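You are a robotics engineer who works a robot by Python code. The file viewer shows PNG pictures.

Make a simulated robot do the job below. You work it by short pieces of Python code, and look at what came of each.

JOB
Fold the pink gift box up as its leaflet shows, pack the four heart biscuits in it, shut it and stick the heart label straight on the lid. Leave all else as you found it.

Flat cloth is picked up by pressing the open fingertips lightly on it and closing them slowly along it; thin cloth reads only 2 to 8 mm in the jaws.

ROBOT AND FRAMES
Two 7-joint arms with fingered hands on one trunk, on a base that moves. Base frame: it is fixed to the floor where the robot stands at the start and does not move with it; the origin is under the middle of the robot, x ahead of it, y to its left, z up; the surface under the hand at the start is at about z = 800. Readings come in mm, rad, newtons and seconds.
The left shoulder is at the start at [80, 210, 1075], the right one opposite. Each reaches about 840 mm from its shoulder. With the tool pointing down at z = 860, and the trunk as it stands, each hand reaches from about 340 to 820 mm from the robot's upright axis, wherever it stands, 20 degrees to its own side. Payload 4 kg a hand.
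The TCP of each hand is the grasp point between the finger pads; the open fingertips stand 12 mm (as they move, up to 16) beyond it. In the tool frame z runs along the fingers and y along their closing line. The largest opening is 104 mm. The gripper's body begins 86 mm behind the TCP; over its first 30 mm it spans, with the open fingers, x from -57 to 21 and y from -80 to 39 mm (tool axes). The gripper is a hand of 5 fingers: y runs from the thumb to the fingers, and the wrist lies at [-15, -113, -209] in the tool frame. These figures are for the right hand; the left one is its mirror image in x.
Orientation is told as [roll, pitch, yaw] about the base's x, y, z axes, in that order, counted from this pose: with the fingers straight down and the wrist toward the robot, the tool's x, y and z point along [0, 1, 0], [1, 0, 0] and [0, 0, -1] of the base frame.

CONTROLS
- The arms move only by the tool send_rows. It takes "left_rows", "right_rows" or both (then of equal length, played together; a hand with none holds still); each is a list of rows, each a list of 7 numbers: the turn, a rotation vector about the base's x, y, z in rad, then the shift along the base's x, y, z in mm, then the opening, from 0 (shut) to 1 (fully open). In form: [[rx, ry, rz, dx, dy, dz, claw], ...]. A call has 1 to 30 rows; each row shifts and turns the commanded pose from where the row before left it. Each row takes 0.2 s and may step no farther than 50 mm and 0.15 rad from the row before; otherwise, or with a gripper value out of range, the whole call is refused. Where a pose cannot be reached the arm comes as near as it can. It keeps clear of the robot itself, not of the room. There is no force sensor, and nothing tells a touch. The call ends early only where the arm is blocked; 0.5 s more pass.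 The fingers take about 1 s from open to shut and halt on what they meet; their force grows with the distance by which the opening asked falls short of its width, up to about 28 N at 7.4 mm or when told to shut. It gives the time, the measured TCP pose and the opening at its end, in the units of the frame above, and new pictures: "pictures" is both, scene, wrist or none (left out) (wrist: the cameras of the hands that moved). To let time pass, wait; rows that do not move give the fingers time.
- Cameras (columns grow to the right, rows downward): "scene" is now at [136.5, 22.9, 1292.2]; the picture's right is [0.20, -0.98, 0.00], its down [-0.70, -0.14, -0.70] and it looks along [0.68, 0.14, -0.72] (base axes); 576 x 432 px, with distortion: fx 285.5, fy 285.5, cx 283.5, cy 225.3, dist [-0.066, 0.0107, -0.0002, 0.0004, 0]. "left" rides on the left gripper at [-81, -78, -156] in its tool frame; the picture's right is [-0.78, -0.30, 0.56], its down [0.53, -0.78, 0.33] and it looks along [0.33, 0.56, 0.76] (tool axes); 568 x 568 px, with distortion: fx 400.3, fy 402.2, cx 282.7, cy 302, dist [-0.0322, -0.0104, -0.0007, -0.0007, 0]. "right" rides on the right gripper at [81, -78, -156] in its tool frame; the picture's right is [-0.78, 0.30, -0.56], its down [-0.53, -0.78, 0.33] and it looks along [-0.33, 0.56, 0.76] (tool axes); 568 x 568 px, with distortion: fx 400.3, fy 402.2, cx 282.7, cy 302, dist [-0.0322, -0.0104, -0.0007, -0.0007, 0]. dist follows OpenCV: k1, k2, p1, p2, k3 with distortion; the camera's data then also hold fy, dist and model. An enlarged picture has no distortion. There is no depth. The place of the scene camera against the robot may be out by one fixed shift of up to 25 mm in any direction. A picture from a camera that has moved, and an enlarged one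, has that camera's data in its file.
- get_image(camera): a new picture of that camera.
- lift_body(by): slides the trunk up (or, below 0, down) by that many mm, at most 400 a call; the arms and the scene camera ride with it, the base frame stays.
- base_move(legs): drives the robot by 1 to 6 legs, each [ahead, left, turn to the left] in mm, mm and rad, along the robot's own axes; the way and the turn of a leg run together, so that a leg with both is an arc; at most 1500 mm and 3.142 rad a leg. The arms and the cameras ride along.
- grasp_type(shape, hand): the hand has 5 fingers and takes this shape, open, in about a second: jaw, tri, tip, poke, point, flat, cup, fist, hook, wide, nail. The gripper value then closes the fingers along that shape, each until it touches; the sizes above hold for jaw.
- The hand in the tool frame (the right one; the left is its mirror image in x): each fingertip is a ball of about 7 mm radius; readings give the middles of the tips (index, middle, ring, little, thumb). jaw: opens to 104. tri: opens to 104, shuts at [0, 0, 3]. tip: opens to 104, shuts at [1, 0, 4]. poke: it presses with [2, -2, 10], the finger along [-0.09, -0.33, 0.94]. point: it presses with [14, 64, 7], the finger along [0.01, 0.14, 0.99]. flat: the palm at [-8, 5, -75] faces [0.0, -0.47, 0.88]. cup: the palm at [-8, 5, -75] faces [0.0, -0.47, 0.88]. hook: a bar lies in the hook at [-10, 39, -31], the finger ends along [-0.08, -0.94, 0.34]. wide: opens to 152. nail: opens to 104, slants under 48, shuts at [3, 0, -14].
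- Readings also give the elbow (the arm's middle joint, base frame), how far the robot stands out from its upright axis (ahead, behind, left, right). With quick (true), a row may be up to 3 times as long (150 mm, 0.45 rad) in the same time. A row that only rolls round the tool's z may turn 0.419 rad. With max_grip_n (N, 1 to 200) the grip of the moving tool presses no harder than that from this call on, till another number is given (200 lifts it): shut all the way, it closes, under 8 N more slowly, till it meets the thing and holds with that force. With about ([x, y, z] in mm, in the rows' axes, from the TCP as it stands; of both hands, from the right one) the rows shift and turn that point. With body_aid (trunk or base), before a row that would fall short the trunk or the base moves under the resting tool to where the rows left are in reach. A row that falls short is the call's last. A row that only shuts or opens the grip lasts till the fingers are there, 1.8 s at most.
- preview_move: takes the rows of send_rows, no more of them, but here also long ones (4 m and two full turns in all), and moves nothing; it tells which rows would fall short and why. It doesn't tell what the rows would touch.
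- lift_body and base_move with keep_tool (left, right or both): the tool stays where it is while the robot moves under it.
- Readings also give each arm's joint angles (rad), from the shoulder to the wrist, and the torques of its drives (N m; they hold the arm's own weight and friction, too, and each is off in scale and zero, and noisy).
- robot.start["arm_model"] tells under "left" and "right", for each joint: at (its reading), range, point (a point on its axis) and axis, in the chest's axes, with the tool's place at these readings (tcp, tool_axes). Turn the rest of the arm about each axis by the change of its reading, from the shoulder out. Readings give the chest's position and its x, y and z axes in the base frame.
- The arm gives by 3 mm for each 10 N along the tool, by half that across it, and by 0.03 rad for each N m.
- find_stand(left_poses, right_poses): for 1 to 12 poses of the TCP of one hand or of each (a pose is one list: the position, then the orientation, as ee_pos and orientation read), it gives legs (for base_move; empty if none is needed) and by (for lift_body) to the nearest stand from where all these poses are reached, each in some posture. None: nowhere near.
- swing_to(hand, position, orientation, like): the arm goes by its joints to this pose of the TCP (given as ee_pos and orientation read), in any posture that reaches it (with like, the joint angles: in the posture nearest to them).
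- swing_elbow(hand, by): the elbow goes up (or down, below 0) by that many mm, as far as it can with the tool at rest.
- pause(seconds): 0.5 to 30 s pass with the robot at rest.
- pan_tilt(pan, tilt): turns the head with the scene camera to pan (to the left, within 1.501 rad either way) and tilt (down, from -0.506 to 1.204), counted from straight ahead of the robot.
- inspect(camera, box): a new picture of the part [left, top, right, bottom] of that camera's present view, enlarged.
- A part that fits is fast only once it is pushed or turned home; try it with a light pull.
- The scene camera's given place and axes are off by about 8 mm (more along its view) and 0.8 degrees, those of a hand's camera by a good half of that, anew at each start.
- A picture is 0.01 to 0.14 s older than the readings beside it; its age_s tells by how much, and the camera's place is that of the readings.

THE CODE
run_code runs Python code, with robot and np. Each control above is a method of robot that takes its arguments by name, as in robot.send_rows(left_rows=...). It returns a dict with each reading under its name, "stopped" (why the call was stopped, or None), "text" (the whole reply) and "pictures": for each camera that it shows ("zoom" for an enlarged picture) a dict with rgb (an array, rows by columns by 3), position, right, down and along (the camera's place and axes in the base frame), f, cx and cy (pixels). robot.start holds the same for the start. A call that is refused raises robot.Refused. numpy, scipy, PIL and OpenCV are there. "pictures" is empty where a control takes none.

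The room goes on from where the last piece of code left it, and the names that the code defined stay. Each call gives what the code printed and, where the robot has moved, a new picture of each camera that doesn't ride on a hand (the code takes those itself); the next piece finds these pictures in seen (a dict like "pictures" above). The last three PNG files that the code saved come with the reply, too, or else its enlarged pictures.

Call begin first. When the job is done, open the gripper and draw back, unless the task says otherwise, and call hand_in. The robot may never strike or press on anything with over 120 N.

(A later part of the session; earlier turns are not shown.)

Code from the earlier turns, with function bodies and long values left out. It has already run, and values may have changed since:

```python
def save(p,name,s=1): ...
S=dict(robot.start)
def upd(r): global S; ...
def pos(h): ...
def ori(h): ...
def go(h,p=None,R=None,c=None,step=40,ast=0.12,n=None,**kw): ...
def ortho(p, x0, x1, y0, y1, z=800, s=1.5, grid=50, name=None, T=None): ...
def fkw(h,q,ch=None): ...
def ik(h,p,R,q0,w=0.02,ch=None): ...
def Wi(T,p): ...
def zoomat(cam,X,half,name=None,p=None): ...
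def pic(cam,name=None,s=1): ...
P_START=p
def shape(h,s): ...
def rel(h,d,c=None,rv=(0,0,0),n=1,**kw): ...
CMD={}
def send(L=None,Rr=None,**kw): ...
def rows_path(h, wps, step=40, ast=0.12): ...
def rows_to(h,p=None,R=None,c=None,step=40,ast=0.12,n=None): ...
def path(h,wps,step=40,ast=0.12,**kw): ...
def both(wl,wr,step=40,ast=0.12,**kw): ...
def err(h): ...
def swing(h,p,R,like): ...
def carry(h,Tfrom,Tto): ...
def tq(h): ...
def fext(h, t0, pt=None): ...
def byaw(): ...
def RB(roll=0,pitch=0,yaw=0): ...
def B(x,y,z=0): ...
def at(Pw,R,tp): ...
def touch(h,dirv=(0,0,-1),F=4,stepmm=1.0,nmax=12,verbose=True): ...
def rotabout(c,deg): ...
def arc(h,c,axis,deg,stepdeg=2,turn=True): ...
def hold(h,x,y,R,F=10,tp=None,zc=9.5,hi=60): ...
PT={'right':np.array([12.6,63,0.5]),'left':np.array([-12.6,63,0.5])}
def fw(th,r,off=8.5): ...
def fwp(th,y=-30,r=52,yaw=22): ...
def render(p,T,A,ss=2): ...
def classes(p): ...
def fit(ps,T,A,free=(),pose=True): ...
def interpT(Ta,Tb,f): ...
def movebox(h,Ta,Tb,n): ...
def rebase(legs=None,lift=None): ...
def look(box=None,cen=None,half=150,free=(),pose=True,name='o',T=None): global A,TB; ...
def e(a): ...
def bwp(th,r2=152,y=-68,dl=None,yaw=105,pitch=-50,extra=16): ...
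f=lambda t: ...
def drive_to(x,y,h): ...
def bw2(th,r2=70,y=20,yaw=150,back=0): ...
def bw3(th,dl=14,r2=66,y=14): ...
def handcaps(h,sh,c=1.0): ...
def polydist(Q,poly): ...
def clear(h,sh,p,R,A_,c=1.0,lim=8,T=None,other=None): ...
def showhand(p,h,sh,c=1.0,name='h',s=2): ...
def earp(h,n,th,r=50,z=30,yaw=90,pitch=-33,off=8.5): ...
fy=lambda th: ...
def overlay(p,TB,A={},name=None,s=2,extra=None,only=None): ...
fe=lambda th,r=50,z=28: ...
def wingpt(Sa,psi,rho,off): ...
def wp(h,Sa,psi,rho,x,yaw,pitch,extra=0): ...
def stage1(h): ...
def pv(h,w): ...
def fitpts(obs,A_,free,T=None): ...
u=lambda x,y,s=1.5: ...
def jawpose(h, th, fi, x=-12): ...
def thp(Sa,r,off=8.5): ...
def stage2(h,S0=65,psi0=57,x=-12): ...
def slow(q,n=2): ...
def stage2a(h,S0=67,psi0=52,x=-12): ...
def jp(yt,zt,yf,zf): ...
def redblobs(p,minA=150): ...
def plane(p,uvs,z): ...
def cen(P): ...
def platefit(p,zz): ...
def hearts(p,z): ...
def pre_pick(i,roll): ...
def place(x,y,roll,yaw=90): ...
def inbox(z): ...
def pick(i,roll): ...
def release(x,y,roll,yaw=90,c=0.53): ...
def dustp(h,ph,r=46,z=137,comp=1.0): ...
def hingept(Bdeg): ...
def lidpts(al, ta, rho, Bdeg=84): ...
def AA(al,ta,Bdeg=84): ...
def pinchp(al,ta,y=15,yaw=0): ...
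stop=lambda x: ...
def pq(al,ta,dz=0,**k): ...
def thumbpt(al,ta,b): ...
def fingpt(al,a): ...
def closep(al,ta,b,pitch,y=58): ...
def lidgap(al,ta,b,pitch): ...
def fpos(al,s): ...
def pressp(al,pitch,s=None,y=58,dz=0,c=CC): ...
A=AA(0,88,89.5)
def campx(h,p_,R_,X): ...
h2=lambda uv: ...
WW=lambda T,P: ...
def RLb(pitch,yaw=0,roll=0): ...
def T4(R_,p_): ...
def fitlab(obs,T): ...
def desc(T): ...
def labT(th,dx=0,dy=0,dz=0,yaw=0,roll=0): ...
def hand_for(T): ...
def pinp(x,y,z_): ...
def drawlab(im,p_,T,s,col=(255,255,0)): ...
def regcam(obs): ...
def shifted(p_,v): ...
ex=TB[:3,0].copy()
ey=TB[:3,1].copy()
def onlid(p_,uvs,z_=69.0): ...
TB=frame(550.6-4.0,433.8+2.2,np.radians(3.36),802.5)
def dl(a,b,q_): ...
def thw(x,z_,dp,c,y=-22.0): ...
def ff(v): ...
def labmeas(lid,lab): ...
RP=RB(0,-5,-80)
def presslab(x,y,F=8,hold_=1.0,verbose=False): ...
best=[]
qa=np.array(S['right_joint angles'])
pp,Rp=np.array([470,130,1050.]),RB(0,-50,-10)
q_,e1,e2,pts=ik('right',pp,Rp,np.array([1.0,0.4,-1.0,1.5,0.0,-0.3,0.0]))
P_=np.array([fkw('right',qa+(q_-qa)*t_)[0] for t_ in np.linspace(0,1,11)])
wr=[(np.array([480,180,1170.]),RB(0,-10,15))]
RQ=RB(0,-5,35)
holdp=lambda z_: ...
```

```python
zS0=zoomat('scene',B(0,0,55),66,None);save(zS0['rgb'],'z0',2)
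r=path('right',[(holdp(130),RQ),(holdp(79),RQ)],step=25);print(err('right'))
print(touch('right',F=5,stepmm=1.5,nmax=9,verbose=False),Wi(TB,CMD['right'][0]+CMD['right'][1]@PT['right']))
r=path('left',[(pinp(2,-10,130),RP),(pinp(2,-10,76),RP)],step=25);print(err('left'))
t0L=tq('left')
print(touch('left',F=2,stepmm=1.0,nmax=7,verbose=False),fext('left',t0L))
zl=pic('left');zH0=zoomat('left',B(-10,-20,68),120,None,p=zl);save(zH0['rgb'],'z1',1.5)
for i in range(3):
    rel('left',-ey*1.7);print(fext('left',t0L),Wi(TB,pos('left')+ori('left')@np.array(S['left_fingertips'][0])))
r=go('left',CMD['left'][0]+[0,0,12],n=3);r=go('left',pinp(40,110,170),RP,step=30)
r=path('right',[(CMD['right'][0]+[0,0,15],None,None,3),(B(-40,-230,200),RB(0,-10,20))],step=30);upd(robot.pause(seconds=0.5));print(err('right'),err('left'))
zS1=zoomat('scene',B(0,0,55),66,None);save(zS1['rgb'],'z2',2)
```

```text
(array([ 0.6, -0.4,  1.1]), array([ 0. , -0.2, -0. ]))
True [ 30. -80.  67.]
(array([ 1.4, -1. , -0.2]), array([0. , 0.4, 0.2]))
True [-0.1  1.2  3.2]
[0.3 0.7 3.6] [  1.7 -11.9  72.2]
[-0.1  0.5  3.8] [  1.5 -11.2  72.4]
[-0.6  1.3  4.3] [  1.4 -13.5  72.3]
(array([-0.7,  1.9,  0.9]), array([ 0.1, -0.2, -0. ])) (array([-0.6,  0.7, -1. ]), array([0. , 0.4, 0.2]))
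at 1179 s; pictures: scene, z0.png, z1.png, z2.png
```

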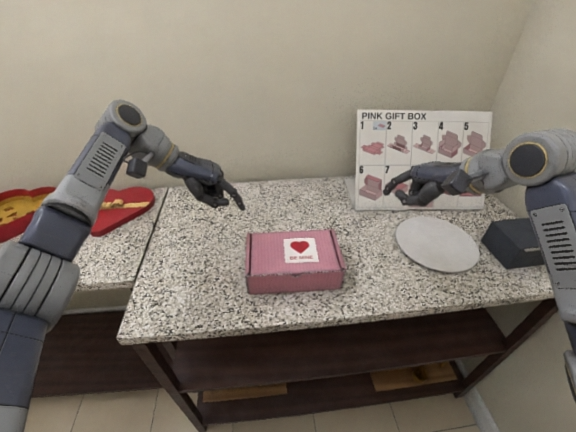

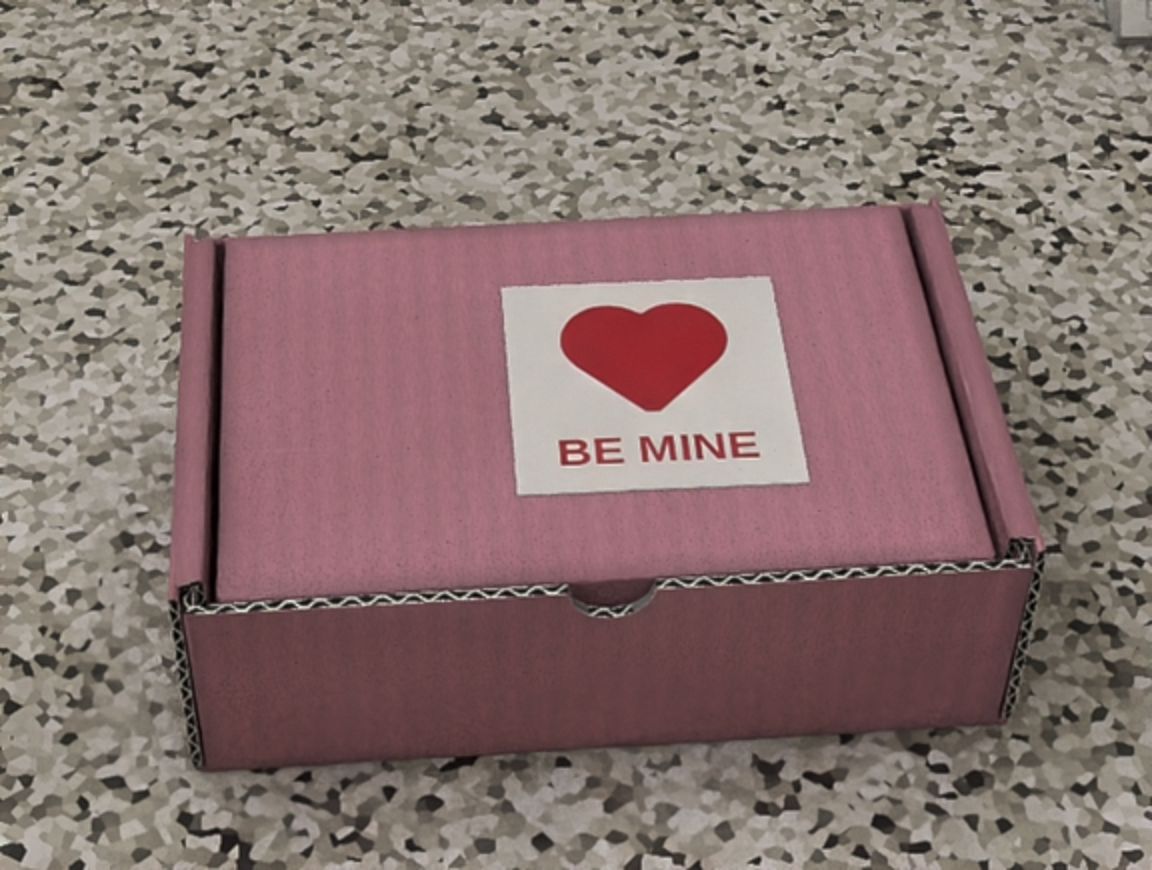

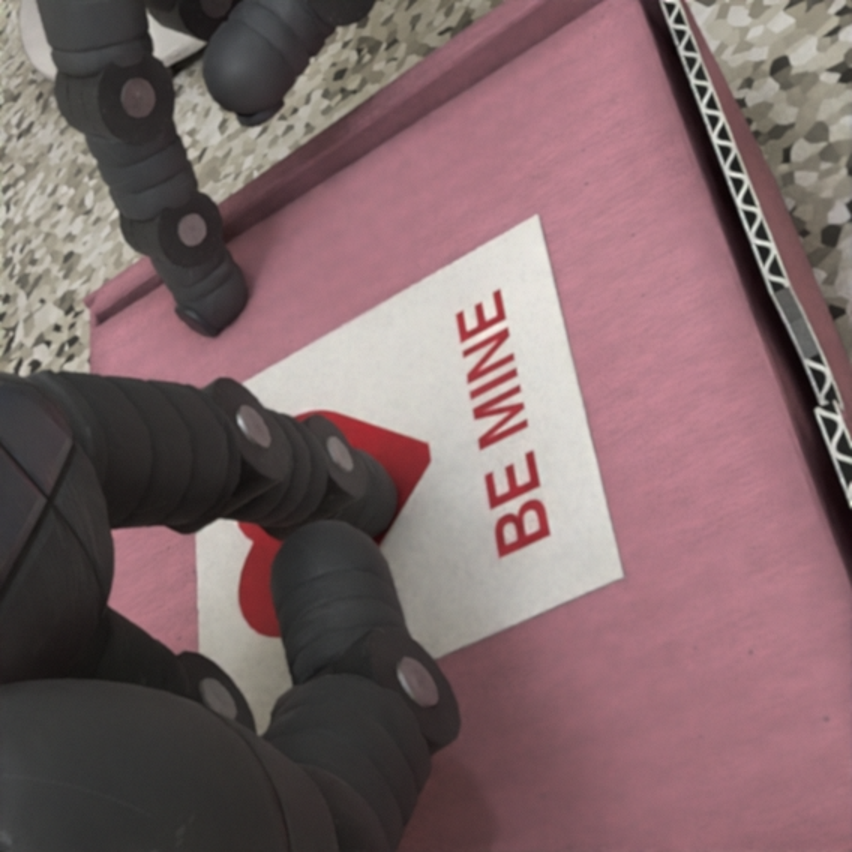

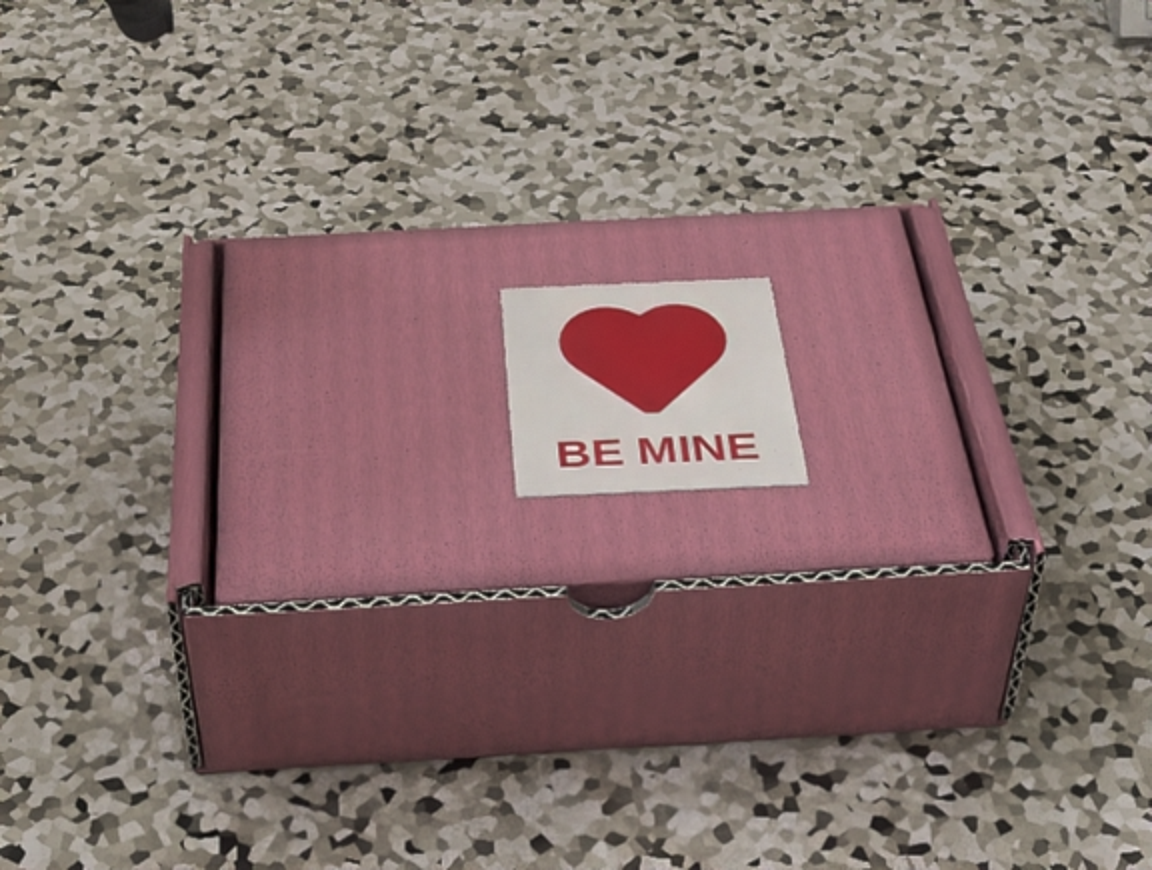

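```python
RP=RB(0,-20,-80)
print(clear('left','point',pinp(4,-30,73),RP,A,1.0,10))
r=path('right',[(holdp(130),RQ),(holdp(77),RQ)],step=25);print(err('right'))
r=go('right',holdp(66),RQ,n=6)
r=path('left',[(pinp(6,-30,130),RP),(pinp(6,-30,77),RP)],step=25);print(err('left'))
t0L=tq('left')
print(touch('left',F=2,stepmm=1.0,nmax=8,verbose=False),fext('left',t0L))
for i in range(5):
    rel('left',-ex*2.0);print(fext('left',t0L),Wi(TB,pos('left')+ori('left')@np.array(S['left_fingertips'][0])))
r=go('left',CMD['left'][0]+[0,0,12],n=3);r=go('left',pinp(40,130,170),RP,step=30)
r=path('right',[(CMD['right'][0]+[0,0,15],None,None,3),(B(-40,-230,200),RB(0,-10,20))],step=30);upd(robot.pause(seconds=0.5));print(err('right'),err('left'))
zS1=zoomat('scene',B(0,0,55),66,None);save(zS1['rgb'],'z2',2)
```

```text
lid/idx:-4 lid/mid:5 lid/thumb:5
(array([ 1. , -0.1,  0.9]), array([0.1, 0.1, 0.2]))
(array([-0.2,  1.3, -1. ]), array([ 0.4, -0.1,  0.1]))
True [-0.5  0.2  2.3]
[0.1 0.4 3.4] [  5.7 -30.6  73.9]
[ 0.6 -0.1  3.4] [  4.9 -29.8  72.3]
[ 1.6 -0.3  3.9] [  1.4 -29.2  72.2]
[1.4 0.4 4.5] [ -0.5 -28.7  73.2]
[ 1.8 -0.1  4.1] [ -3.8 -28.   71.7]
(array([2.9, 1.6, 5. ]), array([-0.1,  0.1,  0.3])) (array([-0. ,  0.4, -2.3]), array([0.3, 0.1, 0.1]))
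at 1199 s; pictures: scene, z2.png
```

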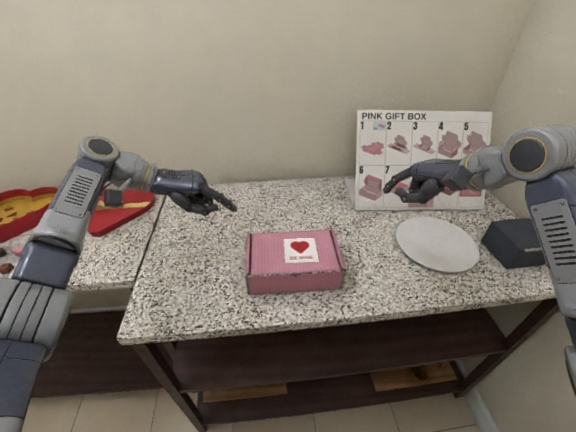

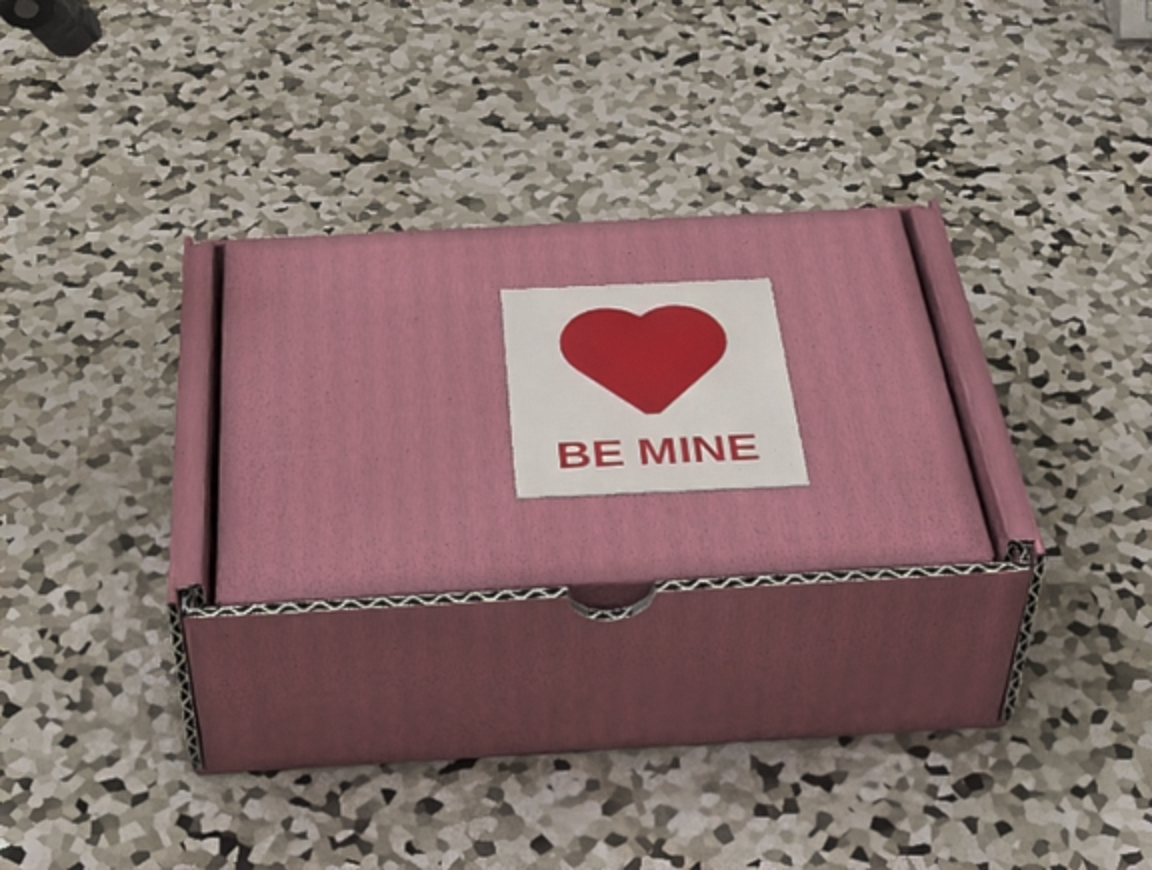

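```python
wl=[(np.array([380,700,1020.]),RB(0,-10,-25))];wr=[(np.array([380,170,1020.]),RB(0,-10,10))]
print(pv('left',wl),pv('right',wr))
r=path('left',wl);r=path('right',wr);print(err('left'),err('right'))
shape('left','jaw');shape('right','jaw')
r=both([(None,None,1.0,2)],[(None,None,1.0,2)]);upd(robot.pause(seconds=20))
print(S['left_finger_gap'],S['right_finger_gap'],pos('left'),pos('right'))
p=pic('scene','s',2)
zS2=zoomat('scene',B(0,0,55),66,None,p=p);save(zS2['rgb'],'z2',2)
save(P_START['rgb'],'z0',2)
```

```text
every row is in reach
every row is in reach
True True
(array([0.1, 0.1, 0.5]), array([-0. ,  0.2, -0. ])) (array([ 1.2, -1.6,  3.7]), array([-0.2, -0.1, -0.1]))
101.3 95.9 [ 380.1  700.1 1020.5] [ 380.   168.8 1022.8]
at 1229 s; pictures: scene, s.png, z2.png, z0.png
```

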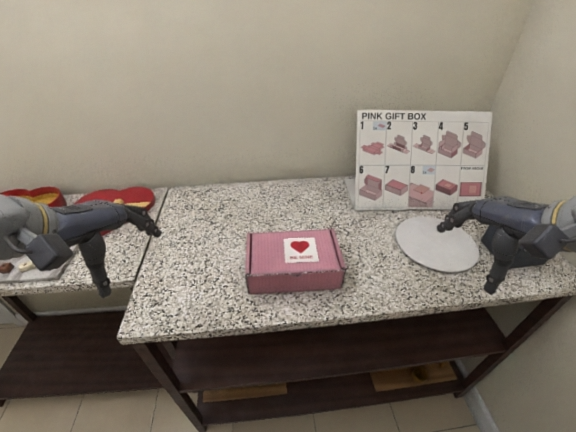

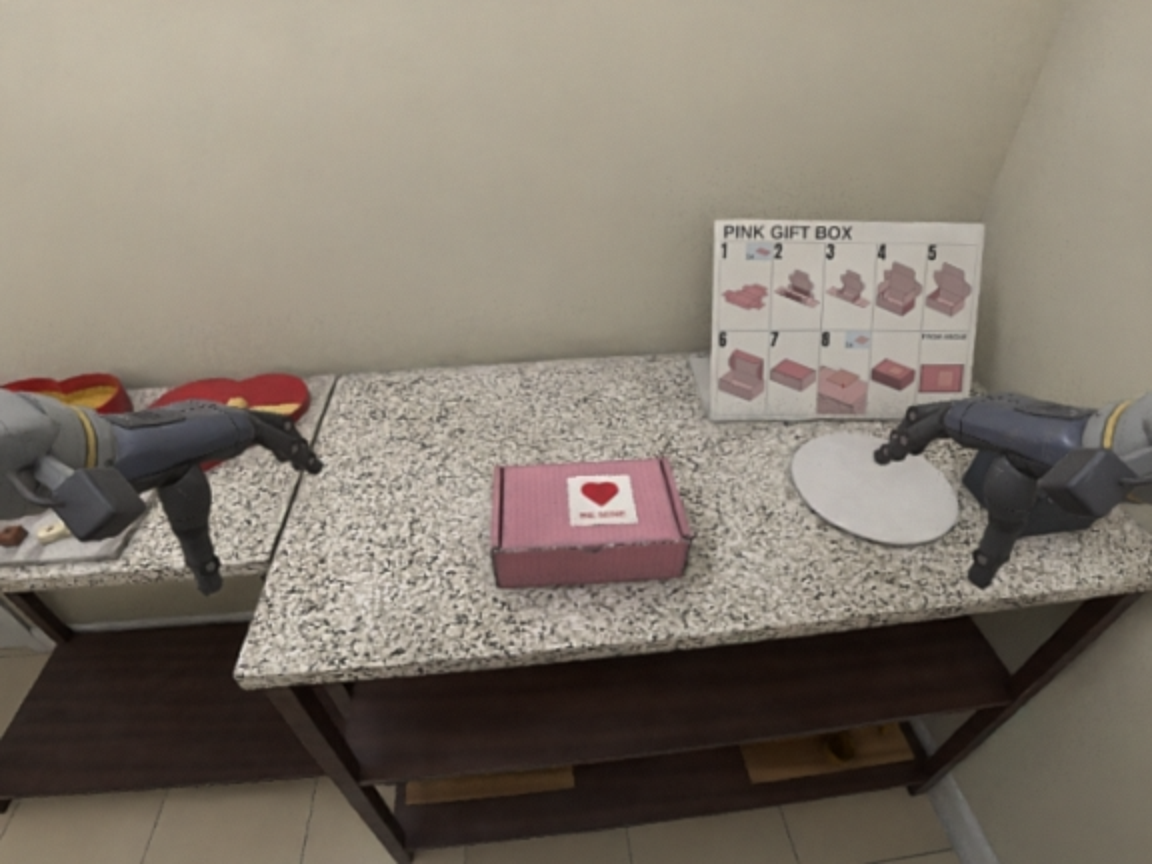

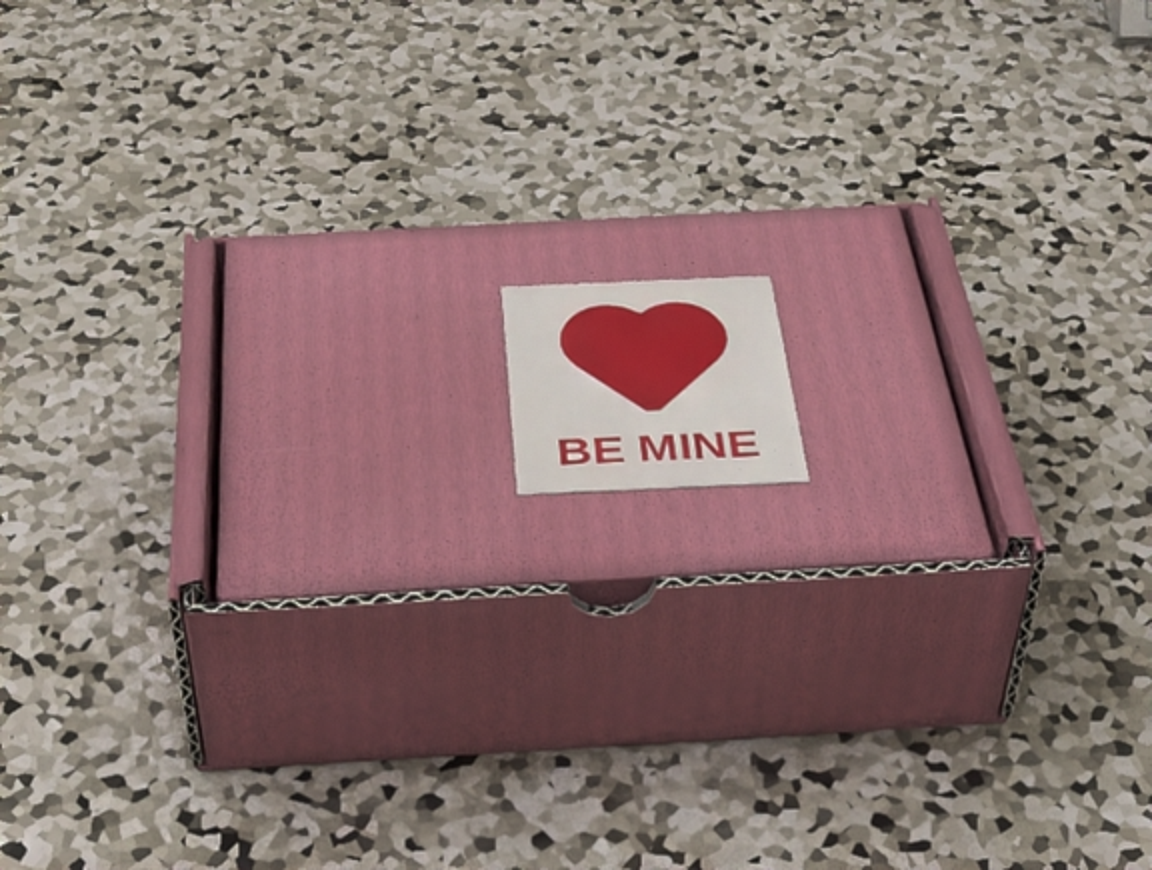

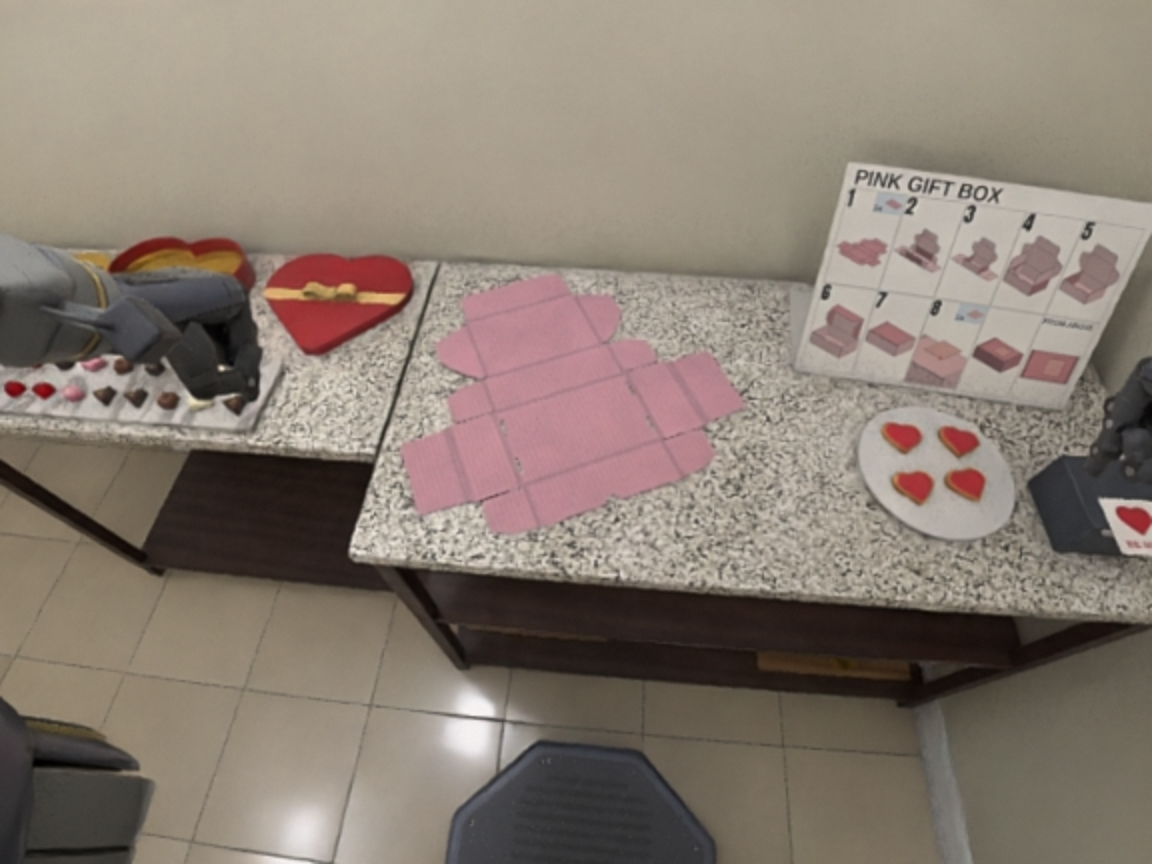

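```python
labmeas([(226,238),(901,208),(995,556),(217,599)],[(501,287),(771,276),(809,481),(518,495)])
rebase(lift=170)
p=pic('scene')
a_=ortho(P_START,380,900,-350,1250,z=803,s=0.7,grid=100);b_=ortho(p,380,900,-350,1250,z=803,s=0.7,grid=100)
save(np.vstack([a_,b_]),'z1')
```

```text
[[41.20000076293945, 20.399999618530273], [40.599998474121094, -55.0], [-36.29999923706055, -53.900001525878906], [-35.79999923706055, 21.0]] [  2.4 -16.9] [-0.4000000059604645, -0.8500000238418579, -0.46000000834465027, -0.3400000035762787]
[-87.1, 442.2, -0.004] [-79.6, 444.1, 1287.2]
at 1235 s; pictures: scene, z1.png
```

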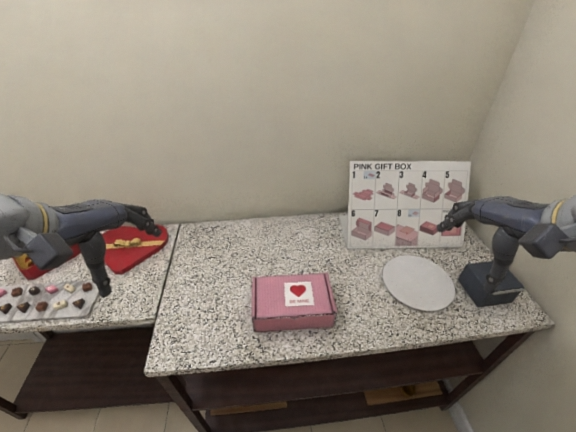

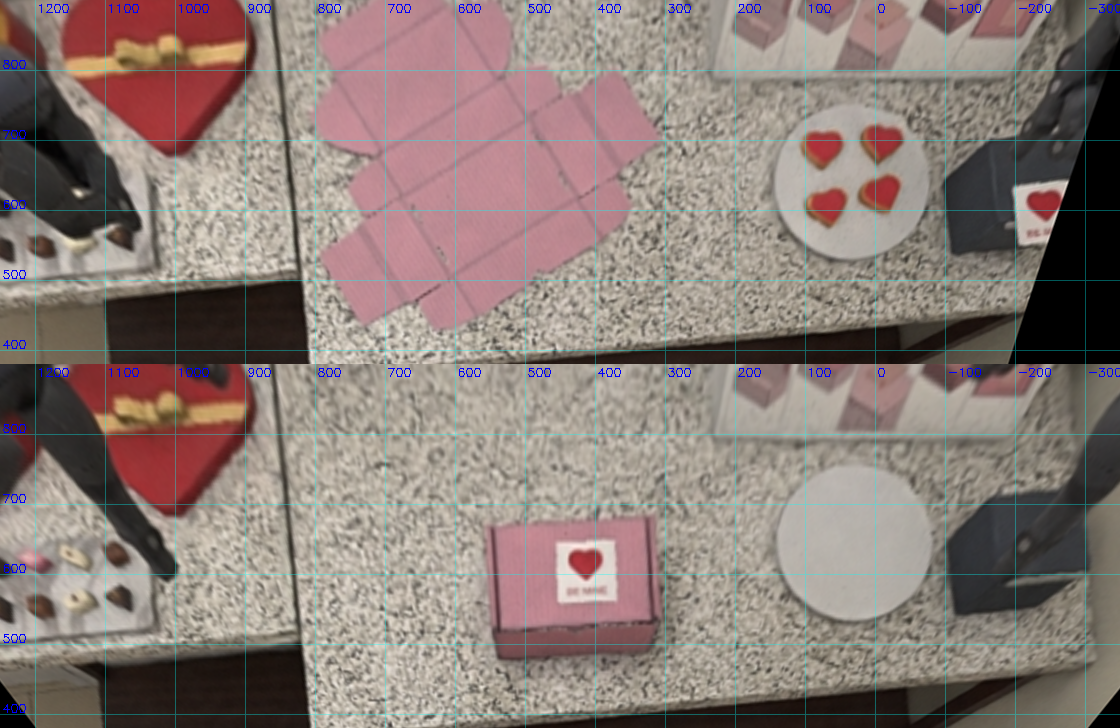

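Request:
hand_in()

```text
Handed in.
```

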